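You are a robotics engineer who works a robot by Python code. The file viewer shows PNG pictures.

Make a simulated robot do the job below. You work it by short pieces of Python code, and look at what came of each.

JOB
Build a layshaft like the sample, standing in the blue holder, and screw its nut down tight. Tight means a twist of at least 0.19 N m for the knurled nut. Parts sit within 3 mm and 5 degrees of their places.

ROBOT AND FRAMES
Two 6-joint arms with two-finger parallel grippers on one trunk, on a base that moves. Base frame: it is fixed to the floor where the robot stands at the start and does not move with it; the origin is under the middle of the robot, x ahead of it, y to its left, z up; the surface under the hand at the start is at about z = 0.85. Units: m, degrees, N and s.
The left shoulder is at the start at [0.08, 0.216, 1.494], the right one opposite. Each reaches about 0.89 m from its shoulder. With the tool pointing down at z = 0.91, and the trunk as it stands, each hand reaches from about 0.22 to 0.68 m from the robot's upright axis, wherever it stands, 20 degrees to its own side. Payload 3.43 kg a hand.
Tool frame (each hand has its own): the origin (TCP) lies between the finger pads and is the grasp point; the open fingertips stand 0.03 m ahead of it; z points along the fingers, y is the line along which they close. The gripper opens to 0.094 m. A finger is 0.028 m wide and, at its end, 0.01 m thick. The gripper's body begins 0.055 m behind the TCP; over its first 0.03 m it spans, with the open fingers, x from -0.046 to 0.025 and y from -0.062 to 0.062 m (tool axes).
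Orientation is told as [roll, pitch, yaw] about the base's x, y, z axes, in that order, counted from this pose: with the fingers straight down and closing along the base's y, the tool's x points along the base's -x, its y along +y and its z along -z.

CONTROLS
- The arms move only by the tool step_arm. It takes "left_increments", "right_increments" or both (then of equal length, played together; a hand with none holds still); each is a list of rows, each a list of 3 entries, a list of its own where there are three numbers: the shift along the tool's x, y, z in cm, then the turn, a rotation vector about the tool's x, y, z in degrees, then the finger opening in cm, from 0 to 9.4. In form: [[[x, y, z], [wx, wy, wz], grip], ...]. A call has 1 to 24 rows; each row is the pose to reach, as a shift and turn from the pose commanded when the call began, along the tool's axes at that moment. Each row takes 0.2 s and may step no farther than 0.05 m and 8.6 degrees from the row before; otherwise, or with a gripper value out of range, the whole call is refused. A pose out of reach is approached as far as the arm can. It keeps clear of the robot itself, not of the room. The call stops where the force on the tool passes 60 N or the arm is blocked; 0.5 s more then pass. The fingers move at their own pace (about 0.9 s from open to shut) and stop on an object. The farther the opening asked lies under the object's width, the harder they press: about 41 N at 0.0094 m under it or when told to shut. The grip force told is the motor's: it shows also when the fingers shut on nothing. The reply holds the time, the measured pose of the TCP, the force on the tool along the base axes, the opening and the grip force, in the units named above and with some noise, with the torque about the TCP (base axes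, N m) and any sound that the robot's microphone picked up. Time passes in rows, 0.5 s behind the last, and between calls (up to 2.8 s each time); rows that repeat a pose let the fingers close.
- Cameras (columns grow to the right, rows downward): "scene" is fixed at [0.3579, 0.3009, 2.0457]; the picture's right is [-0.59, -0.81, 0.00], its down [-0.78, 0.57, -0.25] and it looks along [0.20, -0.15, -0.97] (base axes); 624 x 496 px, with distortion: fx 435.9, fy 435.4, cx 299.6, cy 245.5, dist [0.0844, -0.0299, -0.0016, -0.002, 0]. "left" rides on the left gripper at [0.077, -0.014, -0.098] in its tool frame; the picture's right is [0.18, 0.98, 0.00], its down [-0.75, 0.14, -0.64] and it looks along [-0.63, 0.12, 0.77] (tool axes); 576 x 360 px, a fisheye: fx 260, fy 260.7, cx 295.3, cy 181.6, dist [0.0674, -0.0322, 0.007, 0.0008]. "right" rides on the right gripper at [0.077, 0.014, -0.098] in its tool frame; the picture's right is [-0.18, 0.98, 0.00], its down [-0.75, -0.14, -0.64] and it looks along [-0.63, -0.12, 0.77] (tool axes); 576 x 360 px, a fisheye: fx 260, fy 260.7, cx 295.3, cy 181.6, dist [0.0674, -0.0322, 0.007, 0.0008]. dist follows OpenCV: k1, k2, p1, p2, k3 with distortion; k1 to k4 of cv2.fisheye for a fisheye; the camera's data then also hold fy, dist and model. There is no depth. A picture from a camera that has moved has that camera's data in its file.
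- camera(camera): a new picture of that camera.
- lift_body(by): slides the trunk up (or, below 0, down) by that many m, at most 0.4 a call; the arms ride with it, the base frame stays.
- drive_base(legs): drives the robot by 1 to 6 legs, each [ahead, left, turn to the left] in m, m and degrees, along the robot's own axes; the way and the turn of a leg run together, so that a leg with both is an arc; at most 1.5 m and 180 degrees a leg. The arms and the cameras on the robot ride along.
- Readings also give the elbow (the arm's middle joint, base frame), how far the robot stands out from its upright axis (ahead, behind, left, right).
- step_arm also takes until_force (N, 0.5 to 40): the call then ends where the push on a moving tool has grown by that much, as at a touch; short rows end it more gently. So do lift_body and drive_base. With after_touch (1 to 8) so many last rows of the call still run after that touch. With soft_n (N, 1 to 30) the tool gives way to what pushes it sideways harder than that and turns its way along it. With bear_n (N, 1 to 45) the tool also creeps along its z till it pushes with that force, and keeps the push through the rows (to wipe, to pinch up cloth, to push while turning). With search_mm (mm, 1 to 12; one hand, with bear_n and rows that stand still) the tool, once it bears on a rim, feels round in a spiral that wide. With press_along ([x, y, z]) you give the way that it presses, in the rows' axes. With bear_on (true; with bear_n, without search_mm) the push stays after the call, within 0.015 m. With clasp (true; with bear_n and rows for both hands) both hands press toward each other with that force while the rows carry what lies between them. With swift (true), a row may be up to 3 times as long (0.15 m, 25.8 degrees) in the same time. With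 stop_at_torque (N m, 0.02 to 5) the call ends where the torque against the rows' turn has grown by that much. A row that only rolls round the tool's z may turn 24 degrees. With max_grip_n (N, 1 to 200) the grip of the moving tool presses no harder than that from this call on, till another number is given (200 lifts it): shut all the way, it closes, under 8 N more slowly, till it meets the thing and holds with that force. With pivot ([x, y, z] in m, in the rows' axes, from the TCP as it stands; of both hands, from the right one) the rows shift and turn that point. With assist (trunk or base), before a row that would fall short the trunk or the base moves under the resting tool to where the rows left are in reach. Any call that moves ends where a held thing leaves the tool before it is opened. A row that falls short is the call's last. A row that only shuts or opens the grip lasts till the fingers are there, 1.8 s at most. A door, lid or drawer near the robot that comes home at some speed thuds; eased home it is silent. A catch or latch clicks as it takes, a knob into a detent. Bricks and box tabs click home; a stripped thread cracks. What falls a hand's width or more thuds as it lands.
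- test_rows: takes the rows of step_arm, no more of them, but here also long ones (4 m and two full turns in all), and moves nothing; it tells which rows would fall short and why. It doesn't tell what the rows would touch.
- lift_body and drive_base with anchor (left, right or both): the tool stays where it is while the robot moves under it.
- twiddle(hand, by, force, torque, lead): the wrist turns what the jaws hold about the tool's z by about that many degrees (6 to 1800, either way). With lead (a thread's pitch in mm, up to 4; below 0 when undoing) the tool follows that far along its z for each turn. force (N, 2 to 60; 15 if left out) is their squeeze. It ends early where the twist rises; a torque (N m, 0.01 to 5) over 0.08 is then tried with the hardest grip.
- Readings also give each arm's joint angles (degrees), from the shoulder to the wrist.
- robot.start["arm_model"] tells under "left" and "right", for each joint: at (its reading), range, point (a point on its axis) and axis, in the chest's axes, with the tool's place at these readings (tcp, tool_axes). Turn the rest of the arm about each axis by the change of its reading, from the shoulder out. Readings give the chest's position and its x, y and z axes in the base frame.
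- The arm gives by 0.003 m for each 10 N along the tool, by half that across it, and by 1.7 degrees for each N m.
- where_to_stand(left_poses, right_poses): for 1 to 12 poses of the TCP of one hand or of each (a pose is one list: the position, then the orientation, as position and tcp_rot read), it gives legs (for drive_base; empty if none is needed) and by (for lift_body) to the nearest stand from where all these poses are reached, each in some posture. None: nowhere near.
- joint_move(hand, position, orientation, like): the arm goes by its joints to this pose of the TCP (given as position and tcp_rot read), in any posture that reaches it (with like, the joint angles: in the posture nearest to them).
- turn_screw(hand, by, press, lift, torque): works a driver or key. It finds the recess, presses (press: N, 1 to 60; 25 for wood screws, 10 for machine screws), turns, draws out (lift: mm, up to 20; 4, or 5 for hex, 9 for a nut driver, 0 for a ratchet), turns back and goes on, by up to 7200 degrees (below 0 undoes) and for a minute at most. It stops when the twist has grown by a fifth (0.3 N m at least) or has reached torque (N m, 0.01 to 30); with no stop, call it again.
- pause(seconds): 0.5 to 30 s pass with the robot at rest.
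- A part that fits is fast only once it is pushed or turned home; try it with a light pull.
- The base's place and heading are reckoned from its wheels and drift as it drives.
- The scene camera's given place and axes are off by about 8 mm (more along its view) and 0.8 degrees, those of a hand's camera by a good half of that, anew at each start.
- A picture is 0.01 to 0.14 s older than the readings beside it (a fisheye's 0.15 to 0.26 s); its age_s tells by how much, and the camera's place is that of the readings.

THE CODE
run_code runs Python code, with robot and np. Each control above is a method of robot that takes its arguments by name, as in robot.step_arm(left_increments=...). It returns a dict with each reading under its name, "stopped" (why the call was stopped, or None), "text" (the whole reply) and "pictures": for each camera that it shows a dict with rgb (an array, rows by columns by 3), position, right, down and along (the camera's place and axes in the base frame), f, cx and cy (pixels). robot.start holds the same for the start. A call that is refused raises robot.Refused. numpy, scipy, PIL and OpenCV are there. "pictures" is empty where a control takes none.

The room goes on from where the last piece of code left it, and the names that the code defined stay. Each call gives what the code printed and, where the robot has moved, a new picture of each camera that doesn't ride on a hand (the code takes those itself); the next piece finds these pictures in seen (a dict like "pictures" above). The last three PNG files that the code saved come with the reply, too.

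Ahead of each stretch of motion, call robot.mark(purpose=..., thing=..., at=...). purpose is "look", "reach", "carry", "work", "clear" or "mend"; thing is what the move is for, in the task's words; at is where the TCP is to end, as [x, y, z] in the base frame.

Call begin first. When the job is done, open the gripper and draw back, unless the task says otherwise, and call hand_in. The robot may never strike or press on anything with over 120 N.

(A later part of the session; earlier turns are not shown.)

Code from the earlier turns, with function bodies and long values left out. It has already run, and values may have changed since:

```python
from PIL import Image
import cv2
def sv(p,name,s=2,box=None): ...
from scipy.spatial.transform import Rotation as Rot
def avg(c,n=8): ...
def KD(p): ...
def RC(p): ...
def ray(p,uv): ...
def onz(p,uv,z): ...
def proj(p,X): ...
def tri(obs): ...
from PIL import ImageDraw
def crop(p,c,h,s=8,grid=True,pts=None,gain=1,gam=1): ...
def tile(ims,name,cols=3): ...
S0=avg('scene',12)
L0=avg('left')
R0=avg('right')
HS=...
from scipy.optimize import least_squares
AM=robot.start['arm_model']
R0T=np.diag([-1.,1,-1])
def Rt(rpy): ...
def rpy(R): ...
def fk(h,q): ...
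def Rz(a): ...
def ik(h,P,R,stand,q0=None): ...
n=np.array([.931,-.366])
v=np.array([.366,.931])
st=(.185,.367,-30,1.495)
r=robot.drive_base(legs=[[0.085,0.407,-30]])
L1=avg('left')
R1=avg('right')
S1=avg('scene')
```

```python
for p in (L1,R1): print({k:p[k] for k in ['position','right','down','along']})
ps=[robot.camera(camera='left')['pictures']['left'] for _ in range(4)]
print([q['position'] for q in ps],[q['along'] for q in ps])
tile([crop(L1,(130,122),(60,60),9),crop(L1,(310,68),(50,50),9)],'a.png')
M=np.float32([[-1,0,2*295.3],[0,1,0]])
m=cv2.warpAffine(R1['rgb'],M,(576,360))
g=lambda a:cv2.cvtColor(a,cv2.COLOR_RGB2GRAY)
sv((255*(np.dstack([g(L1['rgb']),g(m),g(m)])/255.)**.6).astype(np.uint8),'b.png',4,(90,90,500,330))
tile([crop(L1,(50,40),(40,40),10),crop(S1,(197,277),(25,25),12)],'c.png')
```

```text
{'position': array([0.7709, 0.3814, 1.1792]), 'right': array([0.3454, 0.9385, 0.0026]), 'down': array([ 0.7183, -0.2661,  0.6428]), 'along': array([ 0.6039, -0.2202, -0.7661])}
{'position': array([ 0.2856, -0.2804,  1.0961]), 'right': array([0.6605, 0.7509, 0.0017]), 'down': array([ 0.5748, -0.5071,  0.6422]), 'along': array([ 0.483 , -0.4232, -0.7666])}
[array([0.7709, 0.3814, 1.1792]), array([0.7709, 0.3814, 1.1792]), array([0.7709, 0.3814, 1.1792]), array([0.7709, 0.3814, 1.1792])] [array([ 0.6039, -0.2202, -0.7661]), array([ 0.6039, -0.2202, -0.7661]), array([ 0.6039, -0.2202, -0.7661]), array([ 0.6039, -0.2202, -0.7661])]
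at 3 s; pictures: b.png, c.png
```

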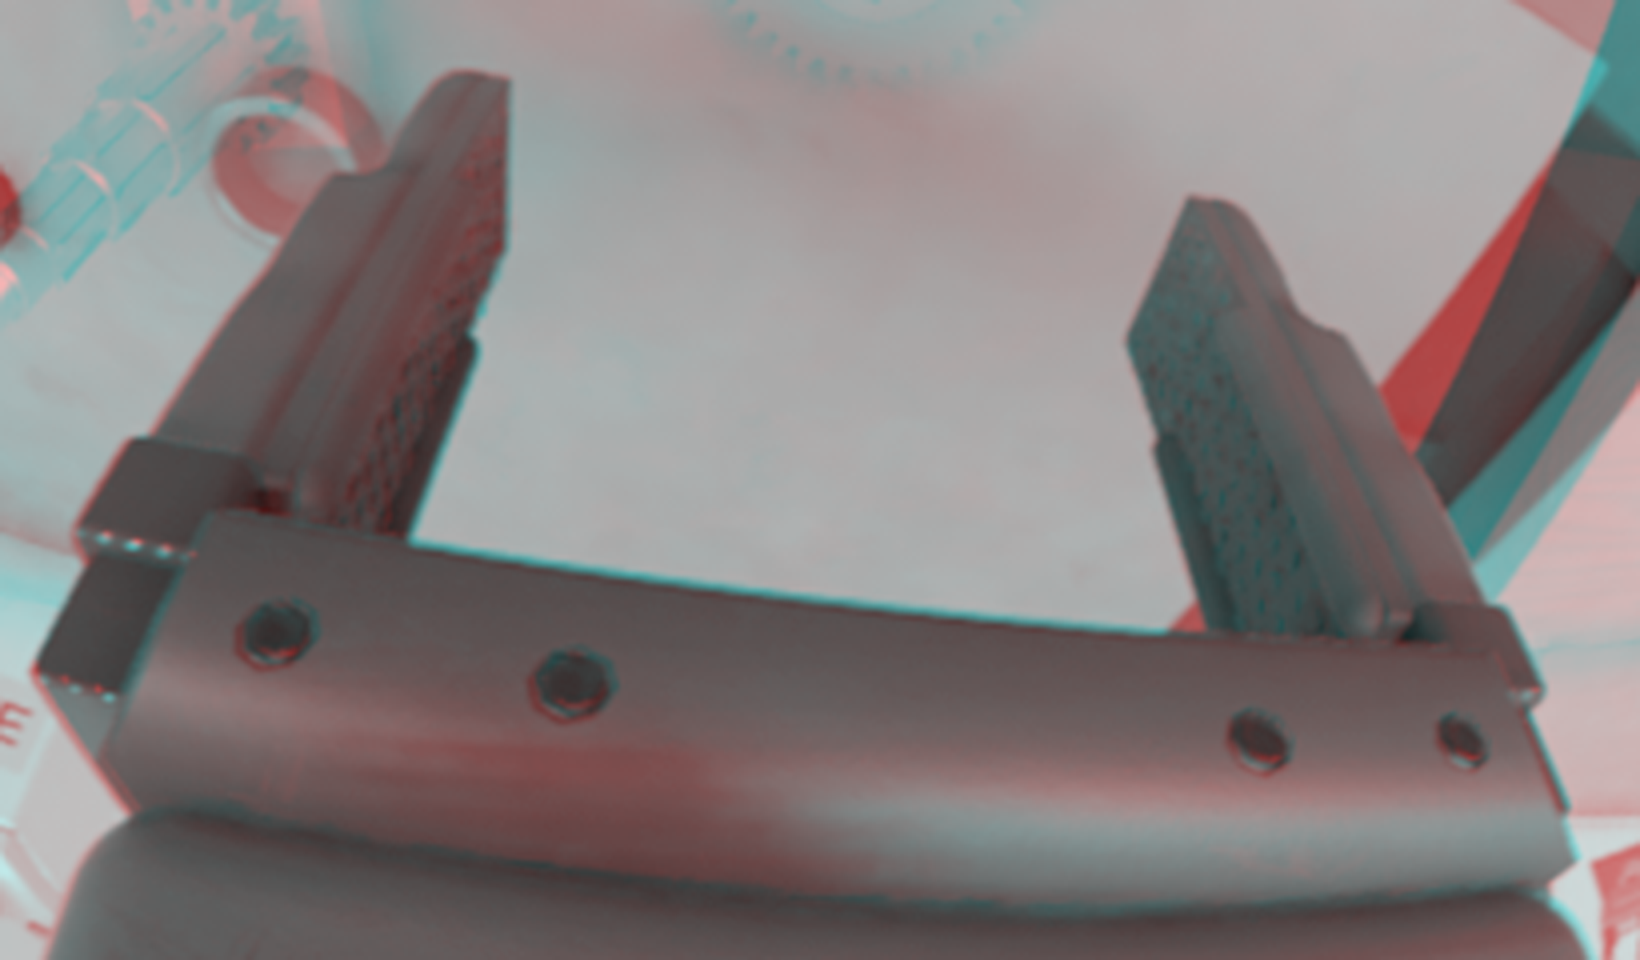

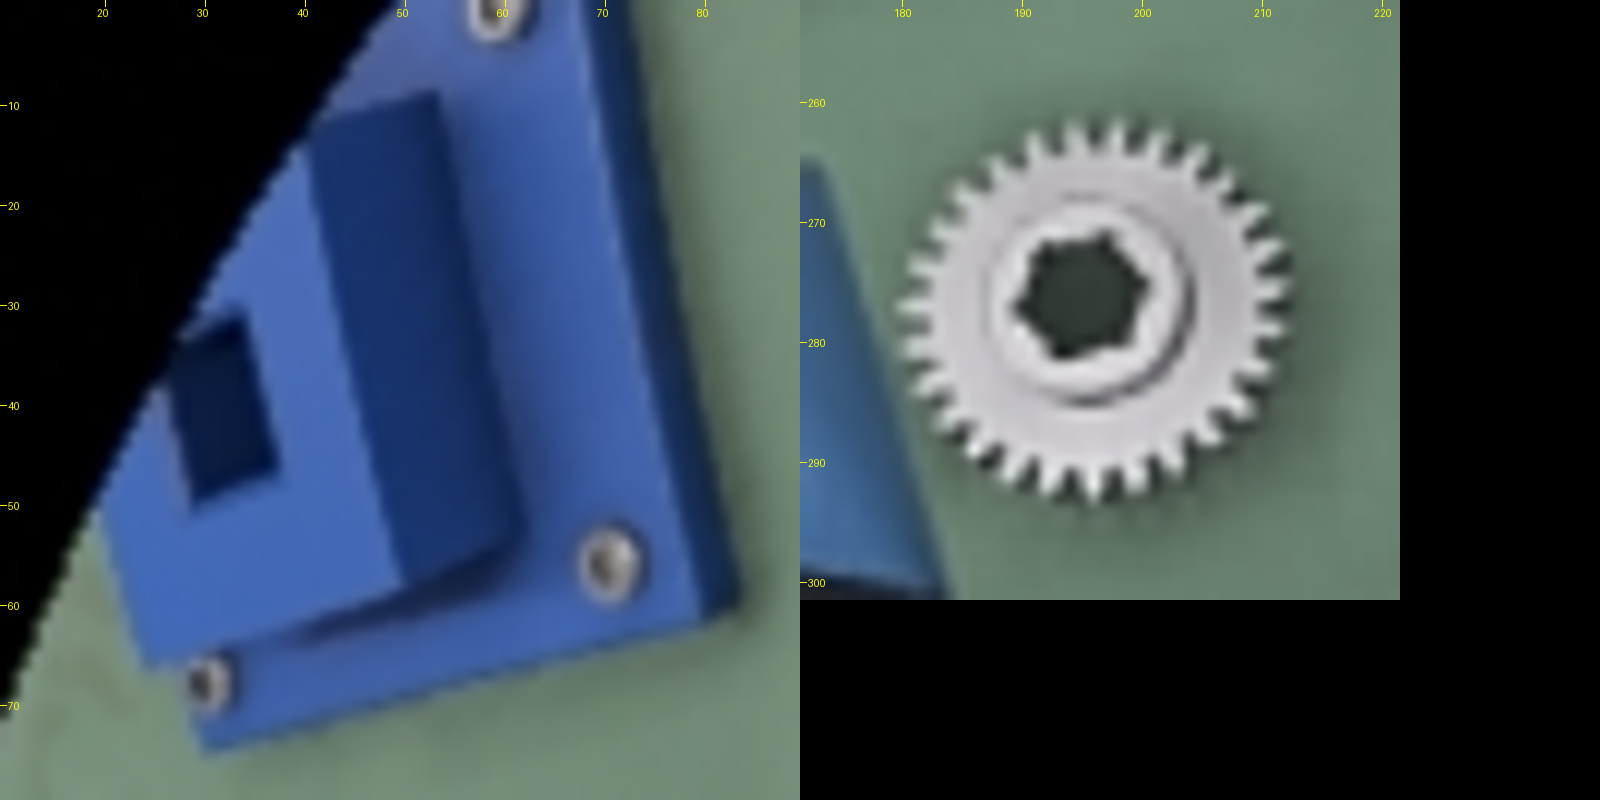

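View /workdir/runs/start0/a.png

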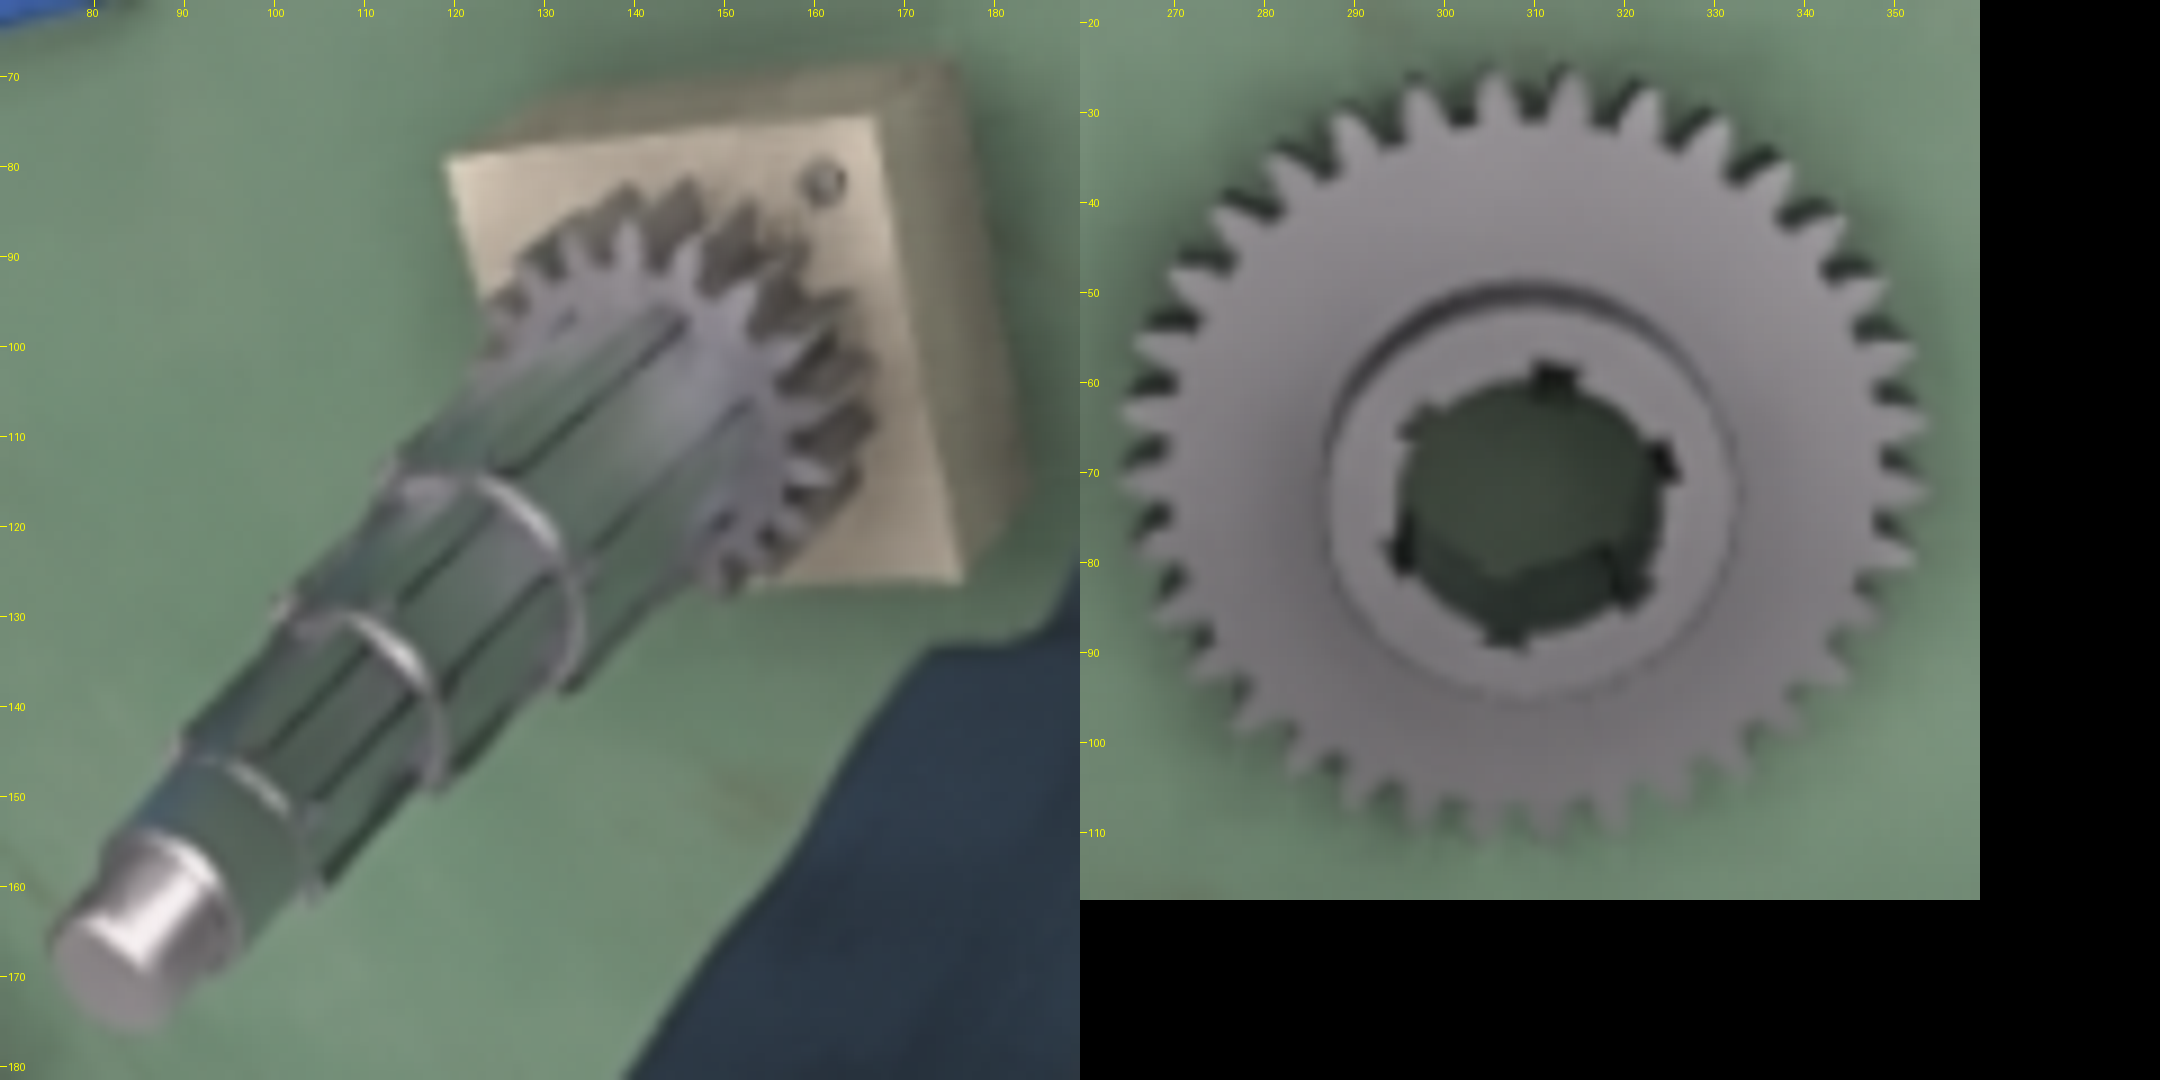

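```python
def toolcam(h,r,p):
    R=Rt(r[h+'_tcp_rot']);P=np.array(r[h+'_position'])
    return R.T@(p['position']-P),R.T@RC(p)
for h,rr,p in [('left',robot.start,L0),('left',r,L1),('right',robot.start,R0),('right',r,R1)]:
    t,Q=toolcam(h,rr,p);print(h,t,Q.T.ravel())
r1=r
def tc(h,p):
    s=1 if h=='left' else -1
    q=dict(p);q.update(position=np.array([.077,-.014*s,-.098]),right=np.array([.1835*s,.983,0]),down=np.array([-.7537,.1405*s,-.642]),along=np.array([-.631,.118*s,.7668]));return q
ims=[]
for h,p in [('left',L1),('right',R1)]:
    q=tc(h,p)
    for sy in (-1,1):
        pts=proj(q,[[x,sy*y,z] for x in(-.014,0,.014) for y in (.047,) for z in (.03,.02,.01,0,-.01,-.02)])
        ims.append(crop(p,pts.mean(0),(35,60),6,pts=pts,gam=.55))
tile(ims,'d.png',4)
```

```text
left [ 0.0776 -0.0146 -0.0968] [ 0.1824  0.9832 -0.0006 -0.7541  0.1395 -0.6418 -0.6309  0.1176  0.7669]
left [ 0.0777 -0.0129 -0.0977] [ 0.1821  0.9833 -0.0012 -0.7547  0.139  -0.6412 -0.6303  0.1177  0.7673]
right [ 0.0789  0.0144 -0.0966] [-0.1828  0.9832  0.0005 -0.7537 -0.1398 -0.6422 -0.6313 -0.1178  0.7665]
right [ 0.0787  0.0149 -0.0973] [-0.1846  0.9828  0.0017 -0.7532 -0.1403 -0.6427 -0.6314 -0.1199  0.7661]
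at 3 s; pictures: d.png
```

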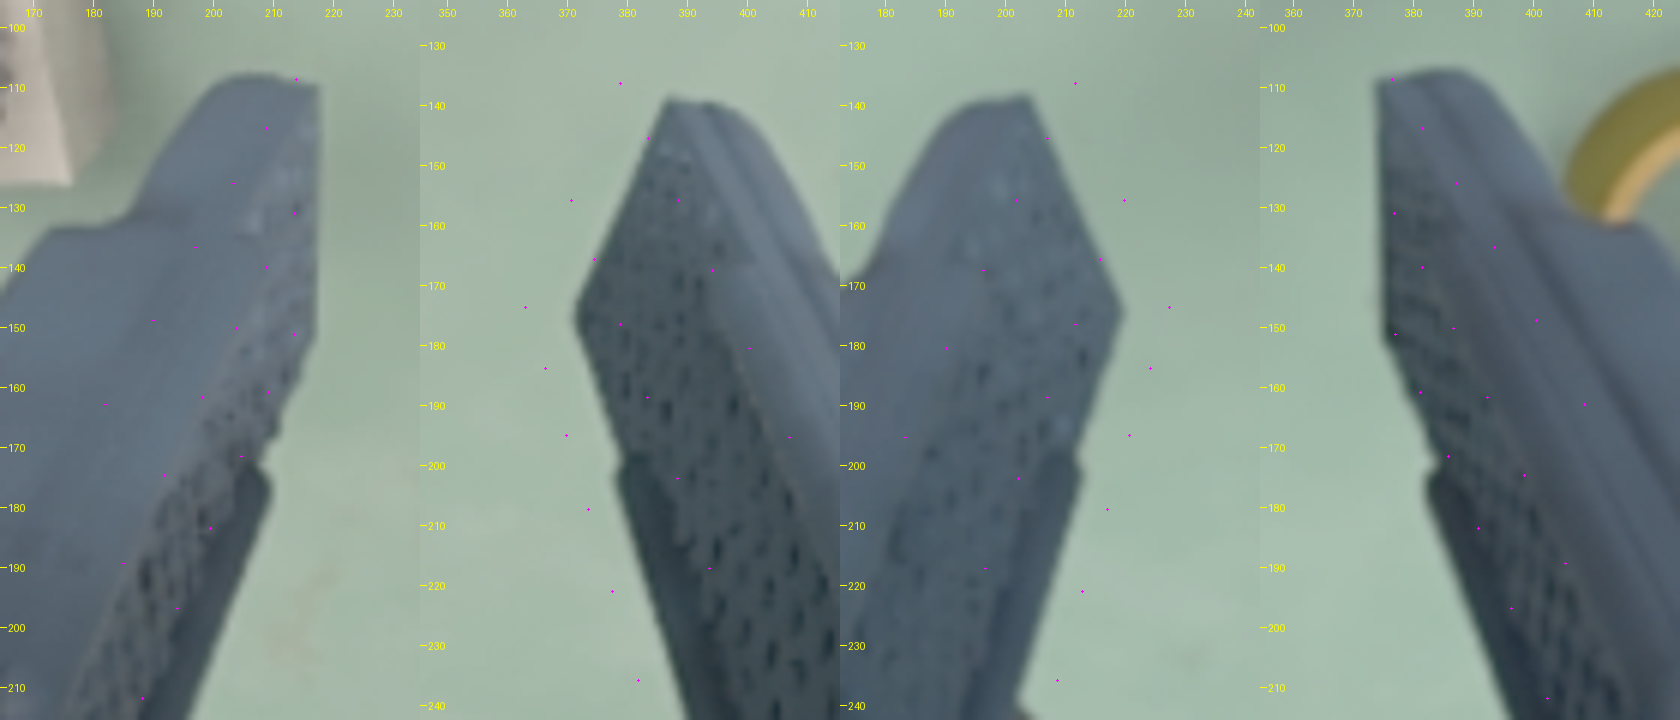

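```python
ims=[crop(L1,c,14,12,gam=.45) for c in [(160,247),(234,260),(405,274),(456,274)]]+[crop(R1,c,14,12,gam=.45) for c in [(136,275),(187,275),(359,262),(433,249)]]
ims+=[crop(L1,c,14,12,gam=.6) for c in [(217,110),(217,151),(387,139),(371,175)]]+[crop(R1,c,14,12,gam=.6) for c in [(204,138),(220,175),(373,109),(375,151)]]
tile(ims,'e.png',4)
```

```text
at 3 s; pictures: e.png
```

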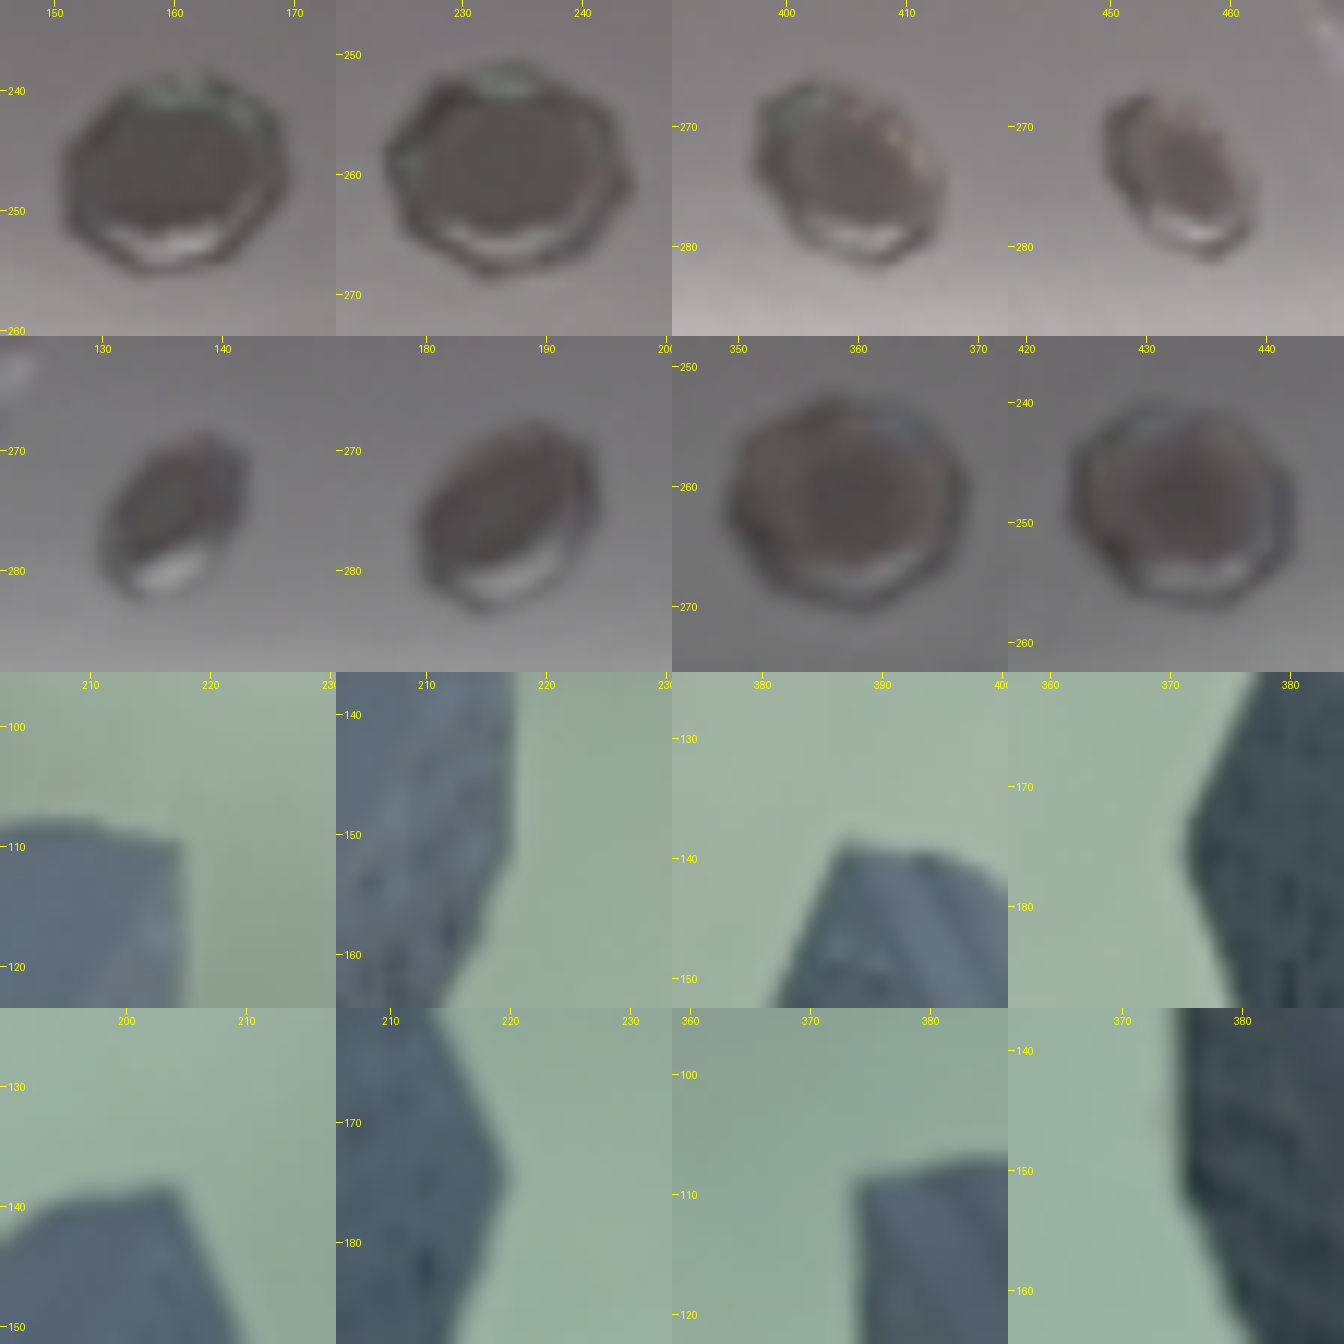

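```python
def nomcam(h):
    s=1 if h=='left' else -1
    M=np.array([[.1827*s,.9832,0],[-.7538,.1400*s,-.642],[-.6312,.1175*s,.7667]]).T
    u,_,vt=np.linalg.svd(M);return np.array([.077,-.014*s,-.098]),u@vt
GR={'left':{'tips':[((1,-1),(217.7,109.4)),((-1,-1),(217.4,151.3)),((1,1),(386.5,138.3)),((-1,1),(370.4,175.3))],'scr':[(160.1,247.1),(233.6,259.7),(405.2,274.0),(455.8,274.2)]},
    'right':{'tips':[((1,-1),(204.3,138.0)),((-1,-1),(220.3,174.6)),((1,1),(373.4,108.5)),((-1,1),(374.6,151.3))],'scr':[(135.9,275.6),(186.8,275.5),(359.1,261.5),(433.0,248.4)]}}
VIEWS={}
def addview(name,h,p,r,pre=False,obs=None,cmd=None):
    t,Q=nomcam(h)
    Ra=RC(p)@Q.T;Pa=p['position']-Ra@t
    Rb=Rt(r[h+'_tcp_rot']);Pb=np.array(r[h+'_position'])
    R=Rot.from_matrix([Ra,Rb]).mean().as_matrix();P=(Pa+Pb)/2
    VIEWS[name]=dict(h=h,p=p,P=P,R=R,pre=pre,obs=obs or {},r=r)
    print(name,'cam-implied',Pa,rpy(Ra),'read',Pb,rpy(Rb))
addview('L0','left',L0,robot.start,True,{k:b for k,(a,b) in HS.items()}|{'mid':(320.2,155.5)})
addview('R0','right',R0,robot.start,True,{'ring':(540.5,61.5),'nut':(563,124)})
addview('L1','left',L1,r1,False,{'s_far_l':(70.2,56),'s_near_l':(59,0.2),'t_far_l':(49.7,58.4),'t_far_r':(24,66.5),'h_far_l':(37.7,47.2),'h_near_l':(33.9,30.6),'big':(309.7,73),'st2':(176.5,126.2),'st4':(166.3,74.5),'st3':(118.6,79),'stop':(82.4,169.8)})
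VIEWS['L1']['obs']['st1']=VIEWS['L1']['obs'].pop('st2')
addview('R1','right',R1,r1,False,{})
SOBS={k:a for k,(a,b) in HS.items()}|{'ring':(416,205),'nut':(370,200.2),'big':(162.8,226.3),'mid':(194.9,276.1),'st1':(218.8,189.6),'st3':(249.6,206.3),'st4':(224.3,212.5),'stop':(226.8,177)}
tile([crop(R1,(430,130),30,9),crop(R1,(509,141),20,13,gam=.6),crop(R0,(536,60),30,9),crop(R0,(556,124),20,13,gam=.6)],'f.png',2)
```

```text
L0 cam-implied [0.5746 0.3287 1.0793] [0.0271 0.022  0.0817] read [0.5753 0.3292 1.0805] [0.  0.  0.1]
R0 cam-implied [ 0.4954 -0.5164  0.9991] [-0.0255 -0.0094 -0.0016] read [ 0.4973 -0.5168  1.0005] [0. 0. 0.]
L1 cam-implied [0.8444 0.3543 1.0813] [  0.1492  -0.0309 -30.7347] read [0.8445 0.3529 1.0817] [  0.1  -0.1 -30.7]
R1 cam-implied [ 0.3447 -0.3317  0.9981] [  0.0985  -0.0308 -30.8082] read [ 0.3458 -0.3331  0.9987] [  0.2   0.  -30.7]
at 3 s; pictures: f.png
```

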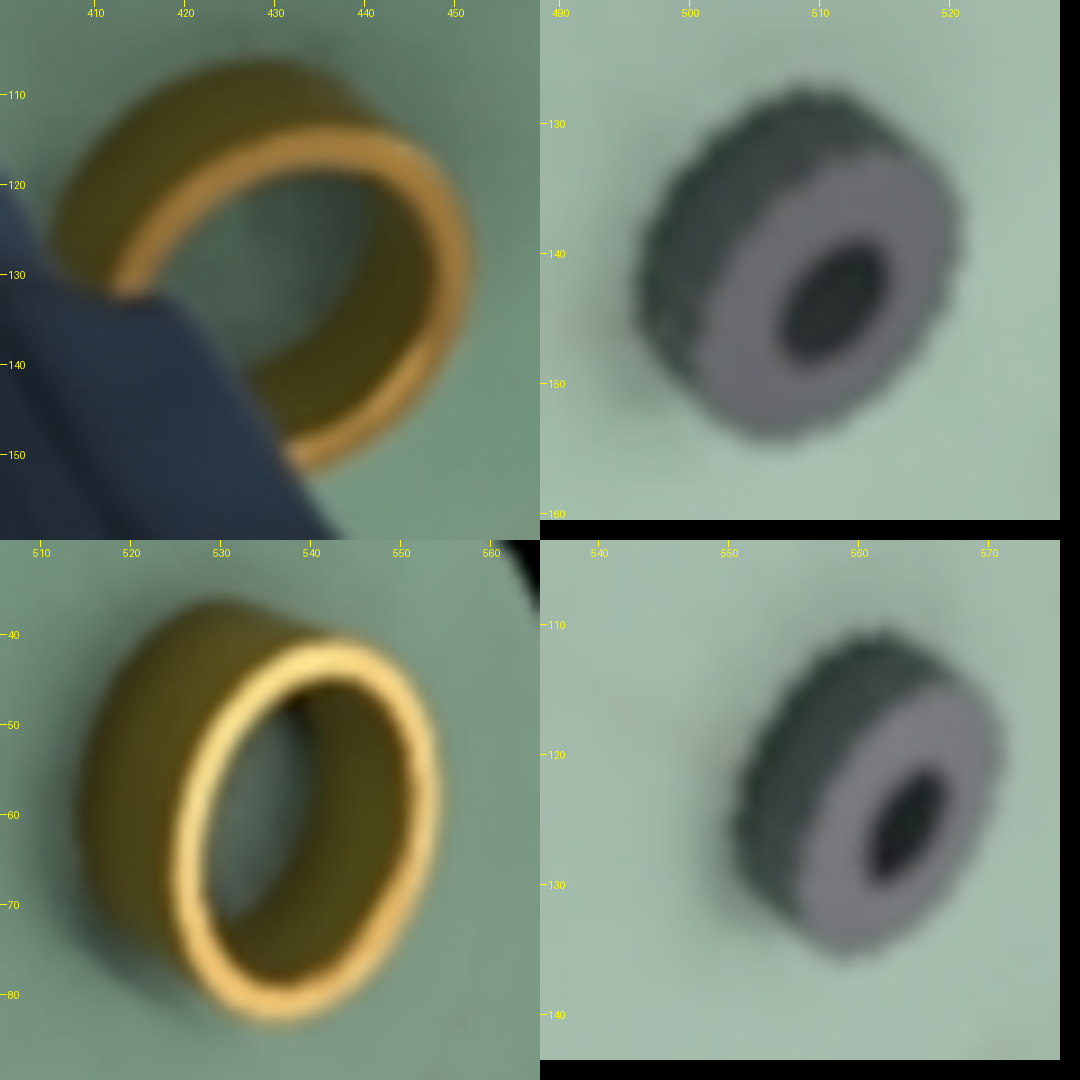

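```python
VIEWS['R1']['obs']={'ring':(432.3,133.2),'nut':(511.1,143.9)}
VIEWS['R0']['obs']={'ring':(539.7,62),'nut':(563.6,125.6)}
def mkcam(p,P,Q):
    q=dict(p);q.update(position=P,right=Q[:,0],down=Q[:,1],along=Q[:,2]);return q
rv=lambda w:Rot.from_rotvec(w).as_matrix()
SAMEZ=[['s_near_r','s_near_l','s_far_l','s_far_r'],[k for k in HS if k[0] in 'th'],['st1','st2','st3','st4']]
CAL={};PT={}
def BA(verbose=True,sp=.0005,sr=.07,spx=.35):
    global SC
    cnt={}
    for V in VIEWS.values():
        for k in V['obs']: cnt[k]=cnt.get(k,0)+1
    for k in SOBS: cnt[k]=cnt.get(k,0)+1
    names=[k for k in cnt if cnt[k]>1];vn=[k for k in VIEWS if VIEWS[k]['obs']]
    X0=[PT[k] if k in PT else tri([(V['p'],V['obs'][k]) for V in VIEWS.values() if k in V['obs']]+([(S0,SOBS[k])] if k in SOBS else []))[0] for k in names]
    g0=np.array([.014,.047,.03,.025,-.066,.024,.044]);gs=np.array([.0005,.0005,.0007,.001,.01,.01,.01])
    x0=np.r_[np.zeros(21),g0,np.zeros(6*len(vn)),np.ravel(X0)]
    def unpack(x):
        cal={}
        for i,h in enumerate(['left','right']):
            t,Q=nomcam(h);cal[h]=(t+x[6*i:6*i+3],rv(x[6*i+3:6*i+6])@Q)
        od=x[18:21];g=x[21:28];vp=x[28:28+6*len(vn)].reshape(-1,6);X=dict(zip(names,x[28+6*len(vn):].reshape(-1,3)))
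        Ro=rv([0,0,od[2]]);to=np.r_[od[:2],0]
        sc=mkcam(S0,Ro@(S0['position']+x[12:15])+to,Ro@rv(x[15:18])@RC(S0));cams={}
        for k,d in zip(vn,vp):
            V=VIEWS[k];P=V['P']+d[:3];R=rv(d[3:])@V['R']
            if V['pre']:P=Ro@P+to;R=Ro@R
            t,Q=cal[V['h']];cams[k]=mkcam(V['p'],P+R@t,R@Q);cams[k]['P']=P;cams[k]['R']=R
        return cal,od,g,vp,X,sc,cams
    def f(x,rep=False):
        cal,od,g,vp,X,sc,cams=unpack(x);e=[]
        for i in (0,6): e+=[x[i:i+3]/.003,x[i+3:i+6]/np.radians(.3)]
        e+=[x[12:15]/.007,x[15:18]/np.radians(.6),od/[.006,.006,.012],(g-g0)/gs,(vp/([sp]*3+[np.radians(sr)]*3)).ravel()]
        for h in cal:
            c=mkcam(L0,*cal[h])
            a=proj(c,[[s[0]*g[0],s[1]*g[1],g[2]] for s,_ in GR[h]['tips']]+[[g[3],y,g[4]] for y in(-g[6],-g[5],g[5],g[6])])-np.array([u for _,u in GR[h]['tips']]+GR[h]['scr'])
            e.append(a.ravel()/.4)
            if rep:print(h,a.round(1).tolist())
        for k in vn:
            ks=[n for n in VIEWS[k]['obs'] if n in X]
            if not ks: continue
            a=proj(cams[k],[X[n] for n in ks]).reshape(-1,2)-[VIEWS[k]['obs'][n] for n in ks];e.append(a.ravel()/spx)
            if rep:print(k,'rms',a.std().round(2),{n:b.round(1).tolist() for n,b in zip(ks,a) if abs(b).max()>.6},(vp[vn.index(k)][:3]*1000).round(1))
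        ks=[n for n in SOBS if n in X];a=proj(sc,[X[n] for n in ks])-[SOBS[n] for n in ks];e.append(a.ravel()/spx)
        if rep:print('S',a.std().round(2),{n:b.round(1).tolist() for n,b in zip(ks,a) if abs(b).max()>.6})
        for G in SAMEZ:
            z=np.array([X[n][2] for n in G if n in X])
            if len(z)>1:e.append((z-z.mean())/.0002)
        return np.concatenate(e)
    s=least_squares(f,x0,x_scale=.001,loss='soft_l1',f_scale=2)
    cal,od,g,vp,X,SC,cams=unpack(s.x);CAL.update(cal);PT.update(X)
    for k in vn:VIEWS[k]['cam']=cams[k]
    if verbose:
        f(s.x,True);sd=np.sqrt(np.diag(np.linalg.inv(s.jac.T@s.jac)))
        for i in(0,6,12):print('cam',(s.x[i:i+3]*1000).round(1),np.degrees(s.x[i+3:i+6]).round(2),'sd',(sd[i:i+3]*1000).round(1),np.degrees(sd[i+3:i+6]).round(2))
        print('od',od,'g',g)
        for k,d in zip(names,sd[28+6*len(vn):].reshape(-1,3)):print(k,X[k],(d*1000).round(1))
BA()
```

```text
left [[0.2, -0.0], [-0.2, 0.4], [0.1, -0.1], [0.0, -0.2], [-0.1, 0.1], [0.1, 0.0], [-0.0, -0.0], [-0.1, -0.1]]
right [[-0.0, -0.2], [0.3, 0.1], [0.3, 0.3], [-0.3, -0.2], [-0.1, 0.0], [-0.1, 0.1], [0.0, -0.2], [-0.1, 0.1]]
L0 rms 0.16 {} [-0.   0.1 -0. ]
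R0 rms 0.07 {} [-0.  -0.1 -0.1]
L1 rms 0.11 {} [-0.1 -0.1 -0.1]
R1 rms 0.12 {} [0.2 0.1 0.2]
S 0.21 {}
cam [-1.5 -2.5  2. ] [0.28 0.09 0.06] sd [0.8 0.4 1.3] [0.1  0.18 0.11]
cam [-1.2  2.1  2.7] [-0.27 -0.24 -0.02] sd [0.8 0.4 1.3] [0.1  0.19 0.12]
cam [-3.8 -4.   7. ] [-0.54  0.36 -0.65] sd [5.7 6.3 4. ] [0.29 0.27 0.19]
od [-0.0075 -0.0045 -0.0124] g [ 0.0137  0.0476  0.0298  0.0245 -0.0643  0.0213  0.0388]
s_near_r [0.5715 0.0047 0.865 ] [1.4 1.5 2.2]
s_near_l [0.6115 0.0997 0.8651] [1.3 1.2 2.2]
s_far_l [0.6884 0.0674 0.865 ] [1.3 1.3 2.2]
t_near_r [0.586  0.0191 0.8894] [1.4 1.5 2.1]
t_near_l [0.6122 0.0799 0.8894] [1.3 1.3 2.1]
t_far_l [0.6742 0.0536 0.8894] [1.3 1.4 2.1]
t_far_r [ 0.6483 -0.0082  0.8895] [1.3 1.6 2.1]
h_near_r [0.6133 0.0292 0.8894] [1.3 1.5 2.1]
h_near_l [0.6235 0.053  0.8894] [1.3 1.3 2.1]
h_far_l [0.6463 0.0428 0.8893] [1.3 1.4 2.1]
h_far_r [0.6363 0.0187 0.8894] [1.3 1.5 2.1]
mid [0.6902 0.3697 0.875 ] [2.4 1.4 4.5]
ring [ 0.4816 -0.25    0.8657] [1.8 1.  2.1]
nut [ 0.5748 -0.1573  0.8609] [1.9 1.3 1.9]
big [0.8579 0.3624 0.8791] [3.  0.9 9.1]
st4 [0.7906 0.2027 0.8806] [1.2 1.2 2.4]
st3 [0.7624 0.136  0.8806] [1.2 1.5 2.4]
stop [0.8107 0.1539 1.0233] [1.1 1.7 1.9]
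st1 [0.8571 0.175  0.8806] [1.4 1.4 2.4]
at 3 s; pictures: none, as the robot has not moved
```

```python
def samp(c,X):
    uv=proj(c,X.reshape(-1,3)).reshape(*X.shape[:-1],2).astype(np.float32)
    return cv2.remap(c['rgb'],uv[...,0],uv[...,1],cv2.INTER_CUBIC)
def plane(c,O,ex,ey,hw,hh,s=10,gam=1,circ=(),rays=(),cross=True):
    # ex -> right, ey -> up ; mm
    a=(np.arange(2*hw*s)+.5)/s-hw;b=hh-(np.arange(2*hh*s)+.5)/s
    X=np.array(O)+a[None,:,None]*np.array(ex)/1000+b[:,None,None]*np.array(ey)/1000
    im=Image.fromarray((255*(samp(c,X)/255.)**gam).astype(np.uint8));d=ImageDraw.Draw(im);Y=(255,255,0)
    for k in range(-200,201,5):
        if abs(k)<hw: x=(k+hw)*s;d.line([(x,0),(x,6)],fill=Y);d.text((x-6,7),str(k),fill=Y)
        if abs(k)<hh: y=(hh-k)*s;d.line([(0,y),(6,y)],fill=Y);d.text((8,y-5),str(k),fill=Y)
        if cross:
            if abs(k)<hw:d.ellipse([(k+hw)*s-1,hh*s-1,(k+hw)*s+1,hh*s+1],fill=Y)
            if abs(k)<hh:d.ellipse([hw*s-1,(hh-k)*s-1,hw*s+1,(hh-k)*s+1],fill=Y)
    for r_ in circ:
        for t in np.radians(np.arange(0,360,5)): 
            x=(hw+r_*np.cos(t))*s;y=(hh+r_*np.sin(t))*s;d.ellipse([x-.7,y-.7,x+.7,y+.7],fill=(255,0,255))
    for t in np.radians(rays):
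        for r_ in np.arange(3,hw,1.5):
            x=(hw-r_*np.sin(t))*s;y=(hh-r_*np.cos(t))*s;d.ellipse([x-.7,y-.7,x+.7,y+.7],fill=(0,255,255))
    return im
def top(c,O,h,s=10,yaw=0,**k): return plane(c,O,Rz(yaw)@[0,-1,0],Rz(yaw)@[1,0,0],h,h,s,**k)
def side(c,O,hw,hh,s=8,**k):
    d=np.array(O)-c['position'];ex=np.cross(d,[0,0,1]);return plane(c,O,ex/np.linalg.norm(ex),[0,0,1],hw,hh,s,**k)
def unwrap(c,O,R,z0,z1,s=4,sz=8,gam=1):
    d=c['position']-np.r_[O[:2],0];a0=round(np.degrees(np.arctan2(d[1],d[0])))
    a=np.radians(a0-90+(np.arange(180*s)+.5)/s);z=z1-(np.arange(int((z1-z0)*1000*sz))+.5)/sz/1000
    X=np.stack(np.broadcast_arrays(O[0]+R*np.cos(a)[None],O[1]+R*np.sin(a)[None],z[:,None]),-1)
    im=Image.fromarray((255*(samp(c,X)/255.)**gam).astype(np.uint8));d=ImageDraw.Draw(im)
    for k in range(-360,360,10):
        if abs(k-a0)<90:x=(k-a0+90)*s;d.line([(x,0),(x,6)],fill=(255,255,0));d.text((x-8,7),str(k%360),fill=(255,255,0))
    for k in range(800,1300,5):
        if z0<k/1000<z1:y=(z1*1000-k)*sz;d.line([(0,y),(6,y)],fill=(255,255,0));d.text((8,y-5),str(k),fill=(255,255,0))
    return im
c=VIEWS['L1']['cam'];SH=np.array([.8101,.1548])
tile([side(c,[*SH,.95],40,80,7),top(c,[*SH,.895],40,9,yaw=-23)],'a1.png')
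tile([unwrap(c,SH,.017,.89,.95),unwrap(c,SH,.0145,.925,.985),unwrap(c,SH,.012,.955,1.01),top(c,[.8579,.3624,.877],55,6,yaw=0)],'a2.png',2)
SA=tri([(SC,(350.7,60)),(VIEWS['R1']['cam'],(541,349))])[0];print(SA)
```

```text
[ 0.8415 -0.242   1.0919]
at 3 s; pictures: a1.png, a2.png
```

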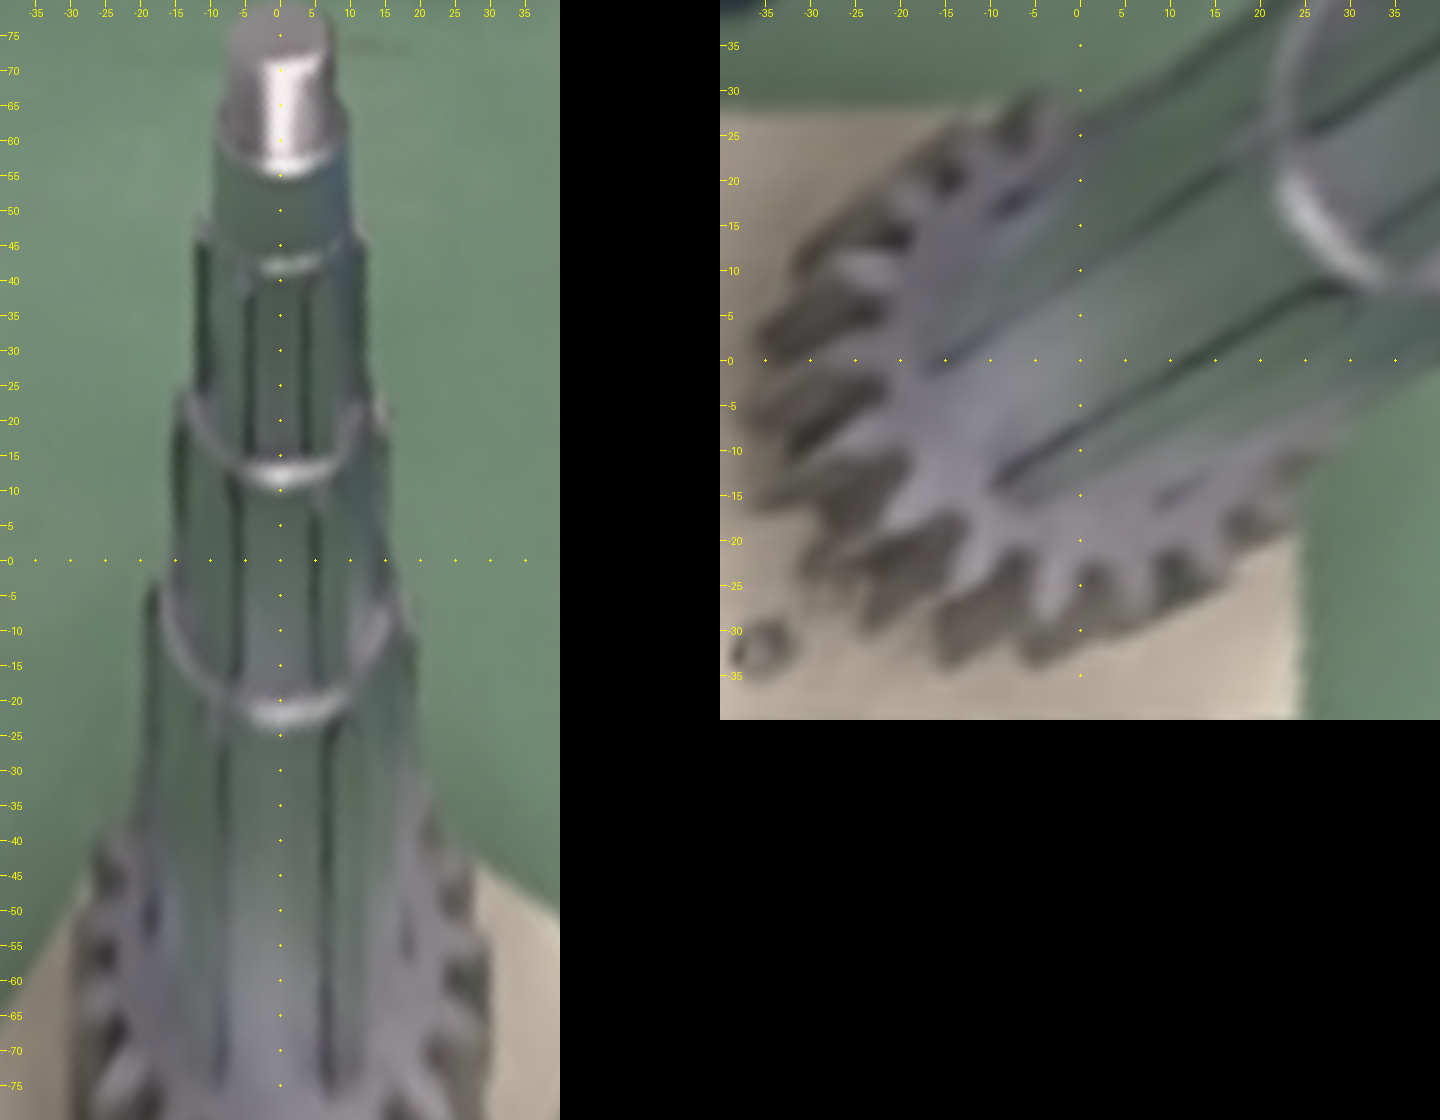

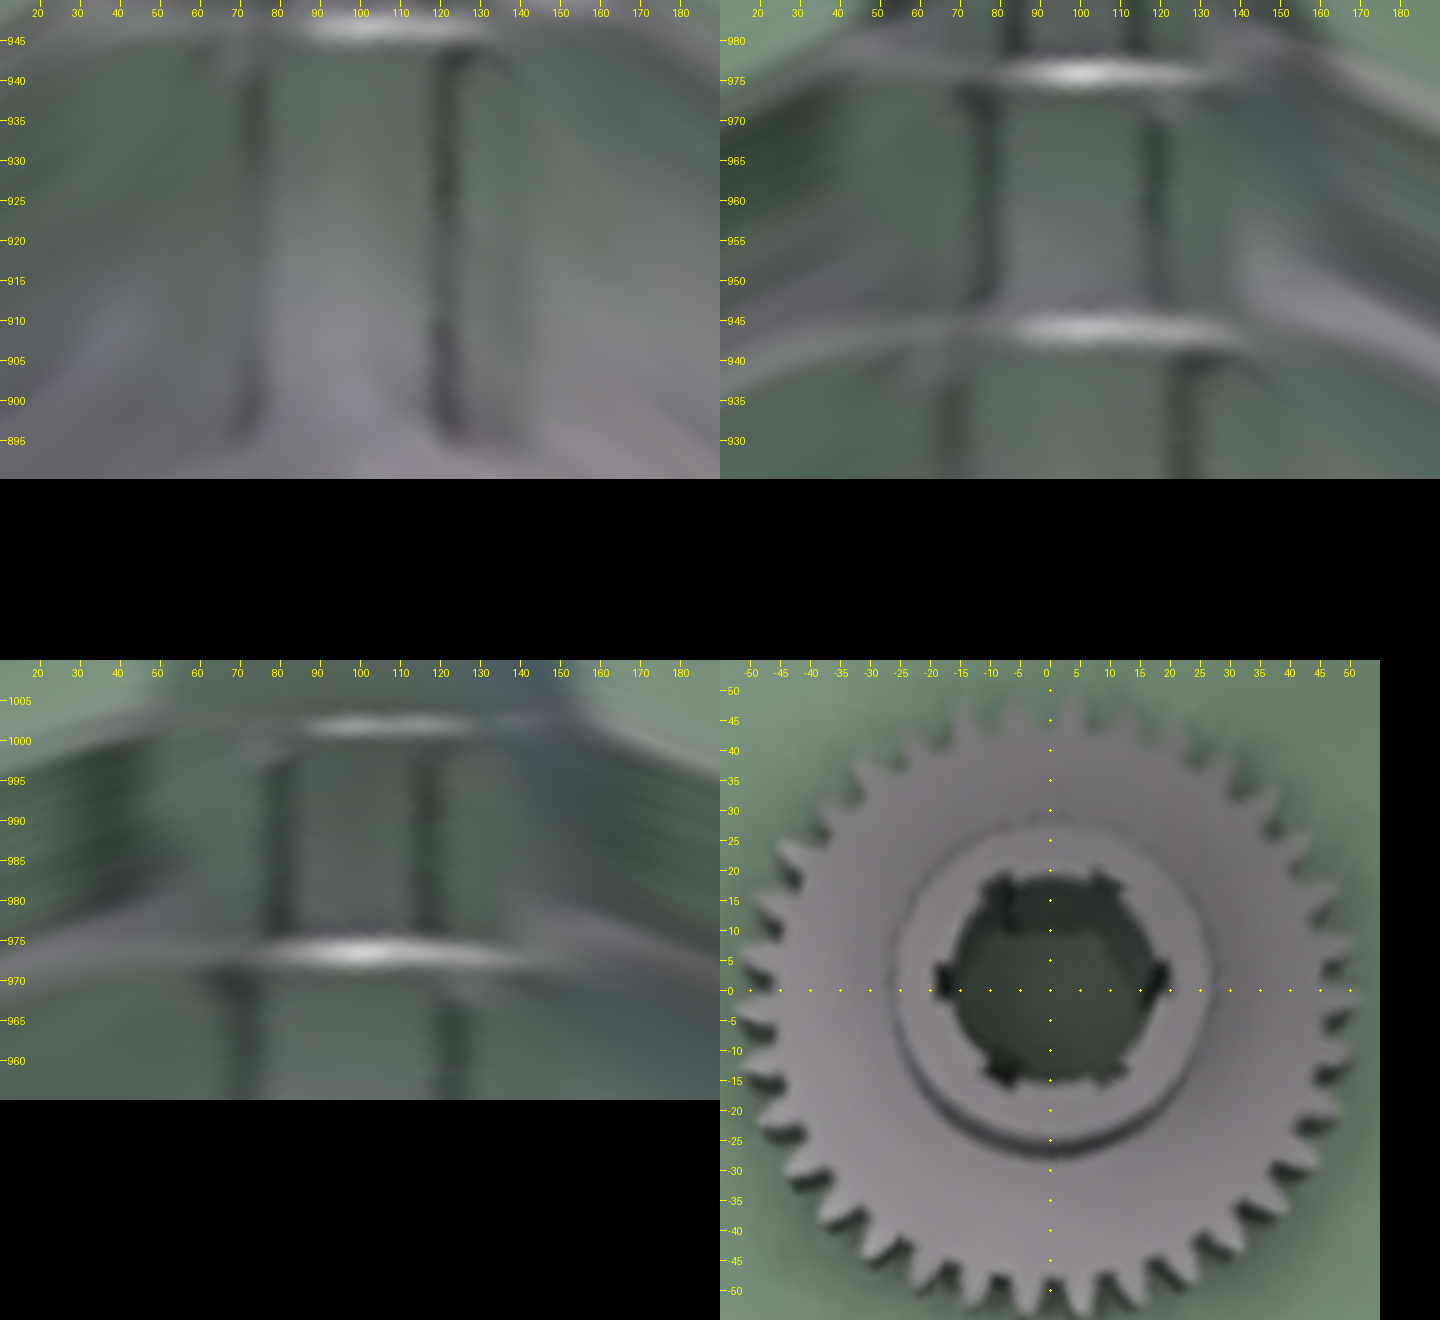

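```python
from scipy.spatial.transform import Slerp
CMD={'left':[VIEWS['L1']['P'].copy(),VIEWS['L1']['R'].copy(),9.4],'right':[VIEWS['R1']['P'].copy(),VIEWS['R1']['R'].copy(),9.4]}
LOG=[]
def fkw(h,r):
    p,R=fk(h,r[h+'_joint angles']);C=np.array(r['chest axes']).T
    return np.array(r['chest position'])+C@p,C@R
def meas(h,r):
    Ps=[np.array(r[h+'_position'])];Rs=[Rt(r[h+'_tcp_rot'])]
    if h in r['pictures']:
        p=r['pictures'][h];t,Q=nomcam(h);Ra=RC(p)@Q.T;Ps.append(p['position']-Ra@t);Rs.append(Ra)
    return np.mean(Ps,0),Rot.from_matrix(Rs).mean().as_matrix()
def rep(h,r):
    p,R=fkw(h,r)
    print(f"t={r['clock']} stop={r['stopped']} pos={r[h+'_position']} rot={r[h+'_tcp_rot']} fk={p} cmd={CMD[h][0]} {rpy(CMD[h][1]).round(1)}\n  F={r[h+'_contact_force']} T={r[h+'_wrist_torque']} open={r[h+'_opening']} grip={r[h+'_finger_force']} q={r[h+'_joint angles']} chest={r['chest position']}")
    known=set(robot.start.keys())
    for k in r:
        if k not in known: print('  ',k,r[k])
def torows(h,poses):
    P0,R0_,_=CMD[h]
    return [[(R0_.T@(P-P0)*100).tolist(),Rot.from_matrix(R0_.T@R).as_rotvec(degrees=True).tolist(),float(g)] for P,R,g in poses]
def play(h,poses,**k):
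    r=robot.step_arm(**{h+'_increments':torows(h,poses)},**k);LOG.append((h,r))
    CMD[h]=[np.array(poses[-1][0],float),poses[-1][1],poses[-1][2]]
    rep(h,r)
    if r['stopped'] or 'bear_n' in k or 'soft_n' in k: CMD[h][0],CMD[h][1]=meas(h,r)
    return r
def path(h,wps,yaw=None,g=None,step=.035,rad=.03,rspan=(0,1),gspan=(0,.8),R=None,n=None):
    P0,Ra,g0=CMD[h];W=[P0]+[np.array(w,float) for w in wps];pts=[W[0]]
    for i in range(1,len(W)-1):
        a,b,c=W[i-1:i+2];la,lc=np.linalg.norm(a-b),np.linalg.norm(c-b)
        A=b+(a-b)/la*min(rad,la*.5);C=b+(c-b)/lc*min(rad,lc*.5)
        pts+=[(1-t)**2*A+2*t*(1-t)*b+t*t*C for t in np.linspace(0,1,12)]
    pts=np.array(pts+[W[-1]]);s=np.r_[0,np.cumsum(np.linalg.norm(np.diff(pts,axis=0),axis=1))]
    Rb=R if R is not None else (Ra if yaw is None else Rt([0,0,yaw]));g=g0 if g is None else g
    w=Rot.from_matrix(Rb@Ra.T).as_rotvec();ang=np.degrees(np.linalg.norm(w))
    n=n or int(np.clip(np.ceil(max(1.5*s[-1]/step,1.5*ang/8/(rspan[1]-rspan[0]))),2,24));out=[]
    for i in range(1,n+1):
        t=i/n;u=3*t*t-2*t**3;sp=lambda a:np.clip((u-a[0])/(a[1]-a[0]),0,1)
        out.append((np.array([np.interp(u*s[-1],s,pts[:,j]) for j in range(3)]),rv(w*sp(rspan))@Ra,g0+(g-g0)*sp(gspan)))
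    return out
def look(name,h,r,n=6):
    p=avg(h,n);addview(name,h,p,r);V=VIEWS[name];t,Q=CAL[h]
    V['cam']=mkcam(p,V['P']+V['R']@t,V['R']@Q);V['cam']['P']=V['P'];V['cam']['R']=V['R'];return V['cam']
robot.mark(purpose='reach',thing='shaft',at=[*SH,.979])
r=play('left',path('left',[[*SH,1.068]],yaw=-22.6,g=6.0))
print(r['pictures'].keys())
c=look('L2','left',r);sv(c,'l.png')
tile([top(c,[*SH,.8805],45,8,yaw=-22.6),top(c,[*SH,1.024],20,16,yaw=-22.6,circ=[7])],'a1.png')
```

```text
t=5.4 stop=None pos=[0.8121, 0.1563, 1.0671] rot=[-0.1, 0.2, -22.5] fk=[0.8117 0.1571 1.0677] cmd=[0.8101 0.1548 1.068 ] [  0.    0.  -22.6]
  F=[0.0, -0.3, -0.2] T=[0.04, 0.0, 0.03] open=0.059 grip=0.0 q=[-7.6, 38.6, 0.0, 65.0, 0.1, -103.7, 15.9] chest=[0.1844, 0.3673, 1.4939]
   left joints allow a turn about the tool's z of [180.0, -150.0]
dict_keys([])
L2 cam-implied [0.8114 0.1567 1.0672] [ -0.0462   0.1457 -22.4589] read [0.8121 0.1563 1.0671] [ -0.1   0.2 -22.5]
at 5 s; pictures: scene, l.png, a1.png
```

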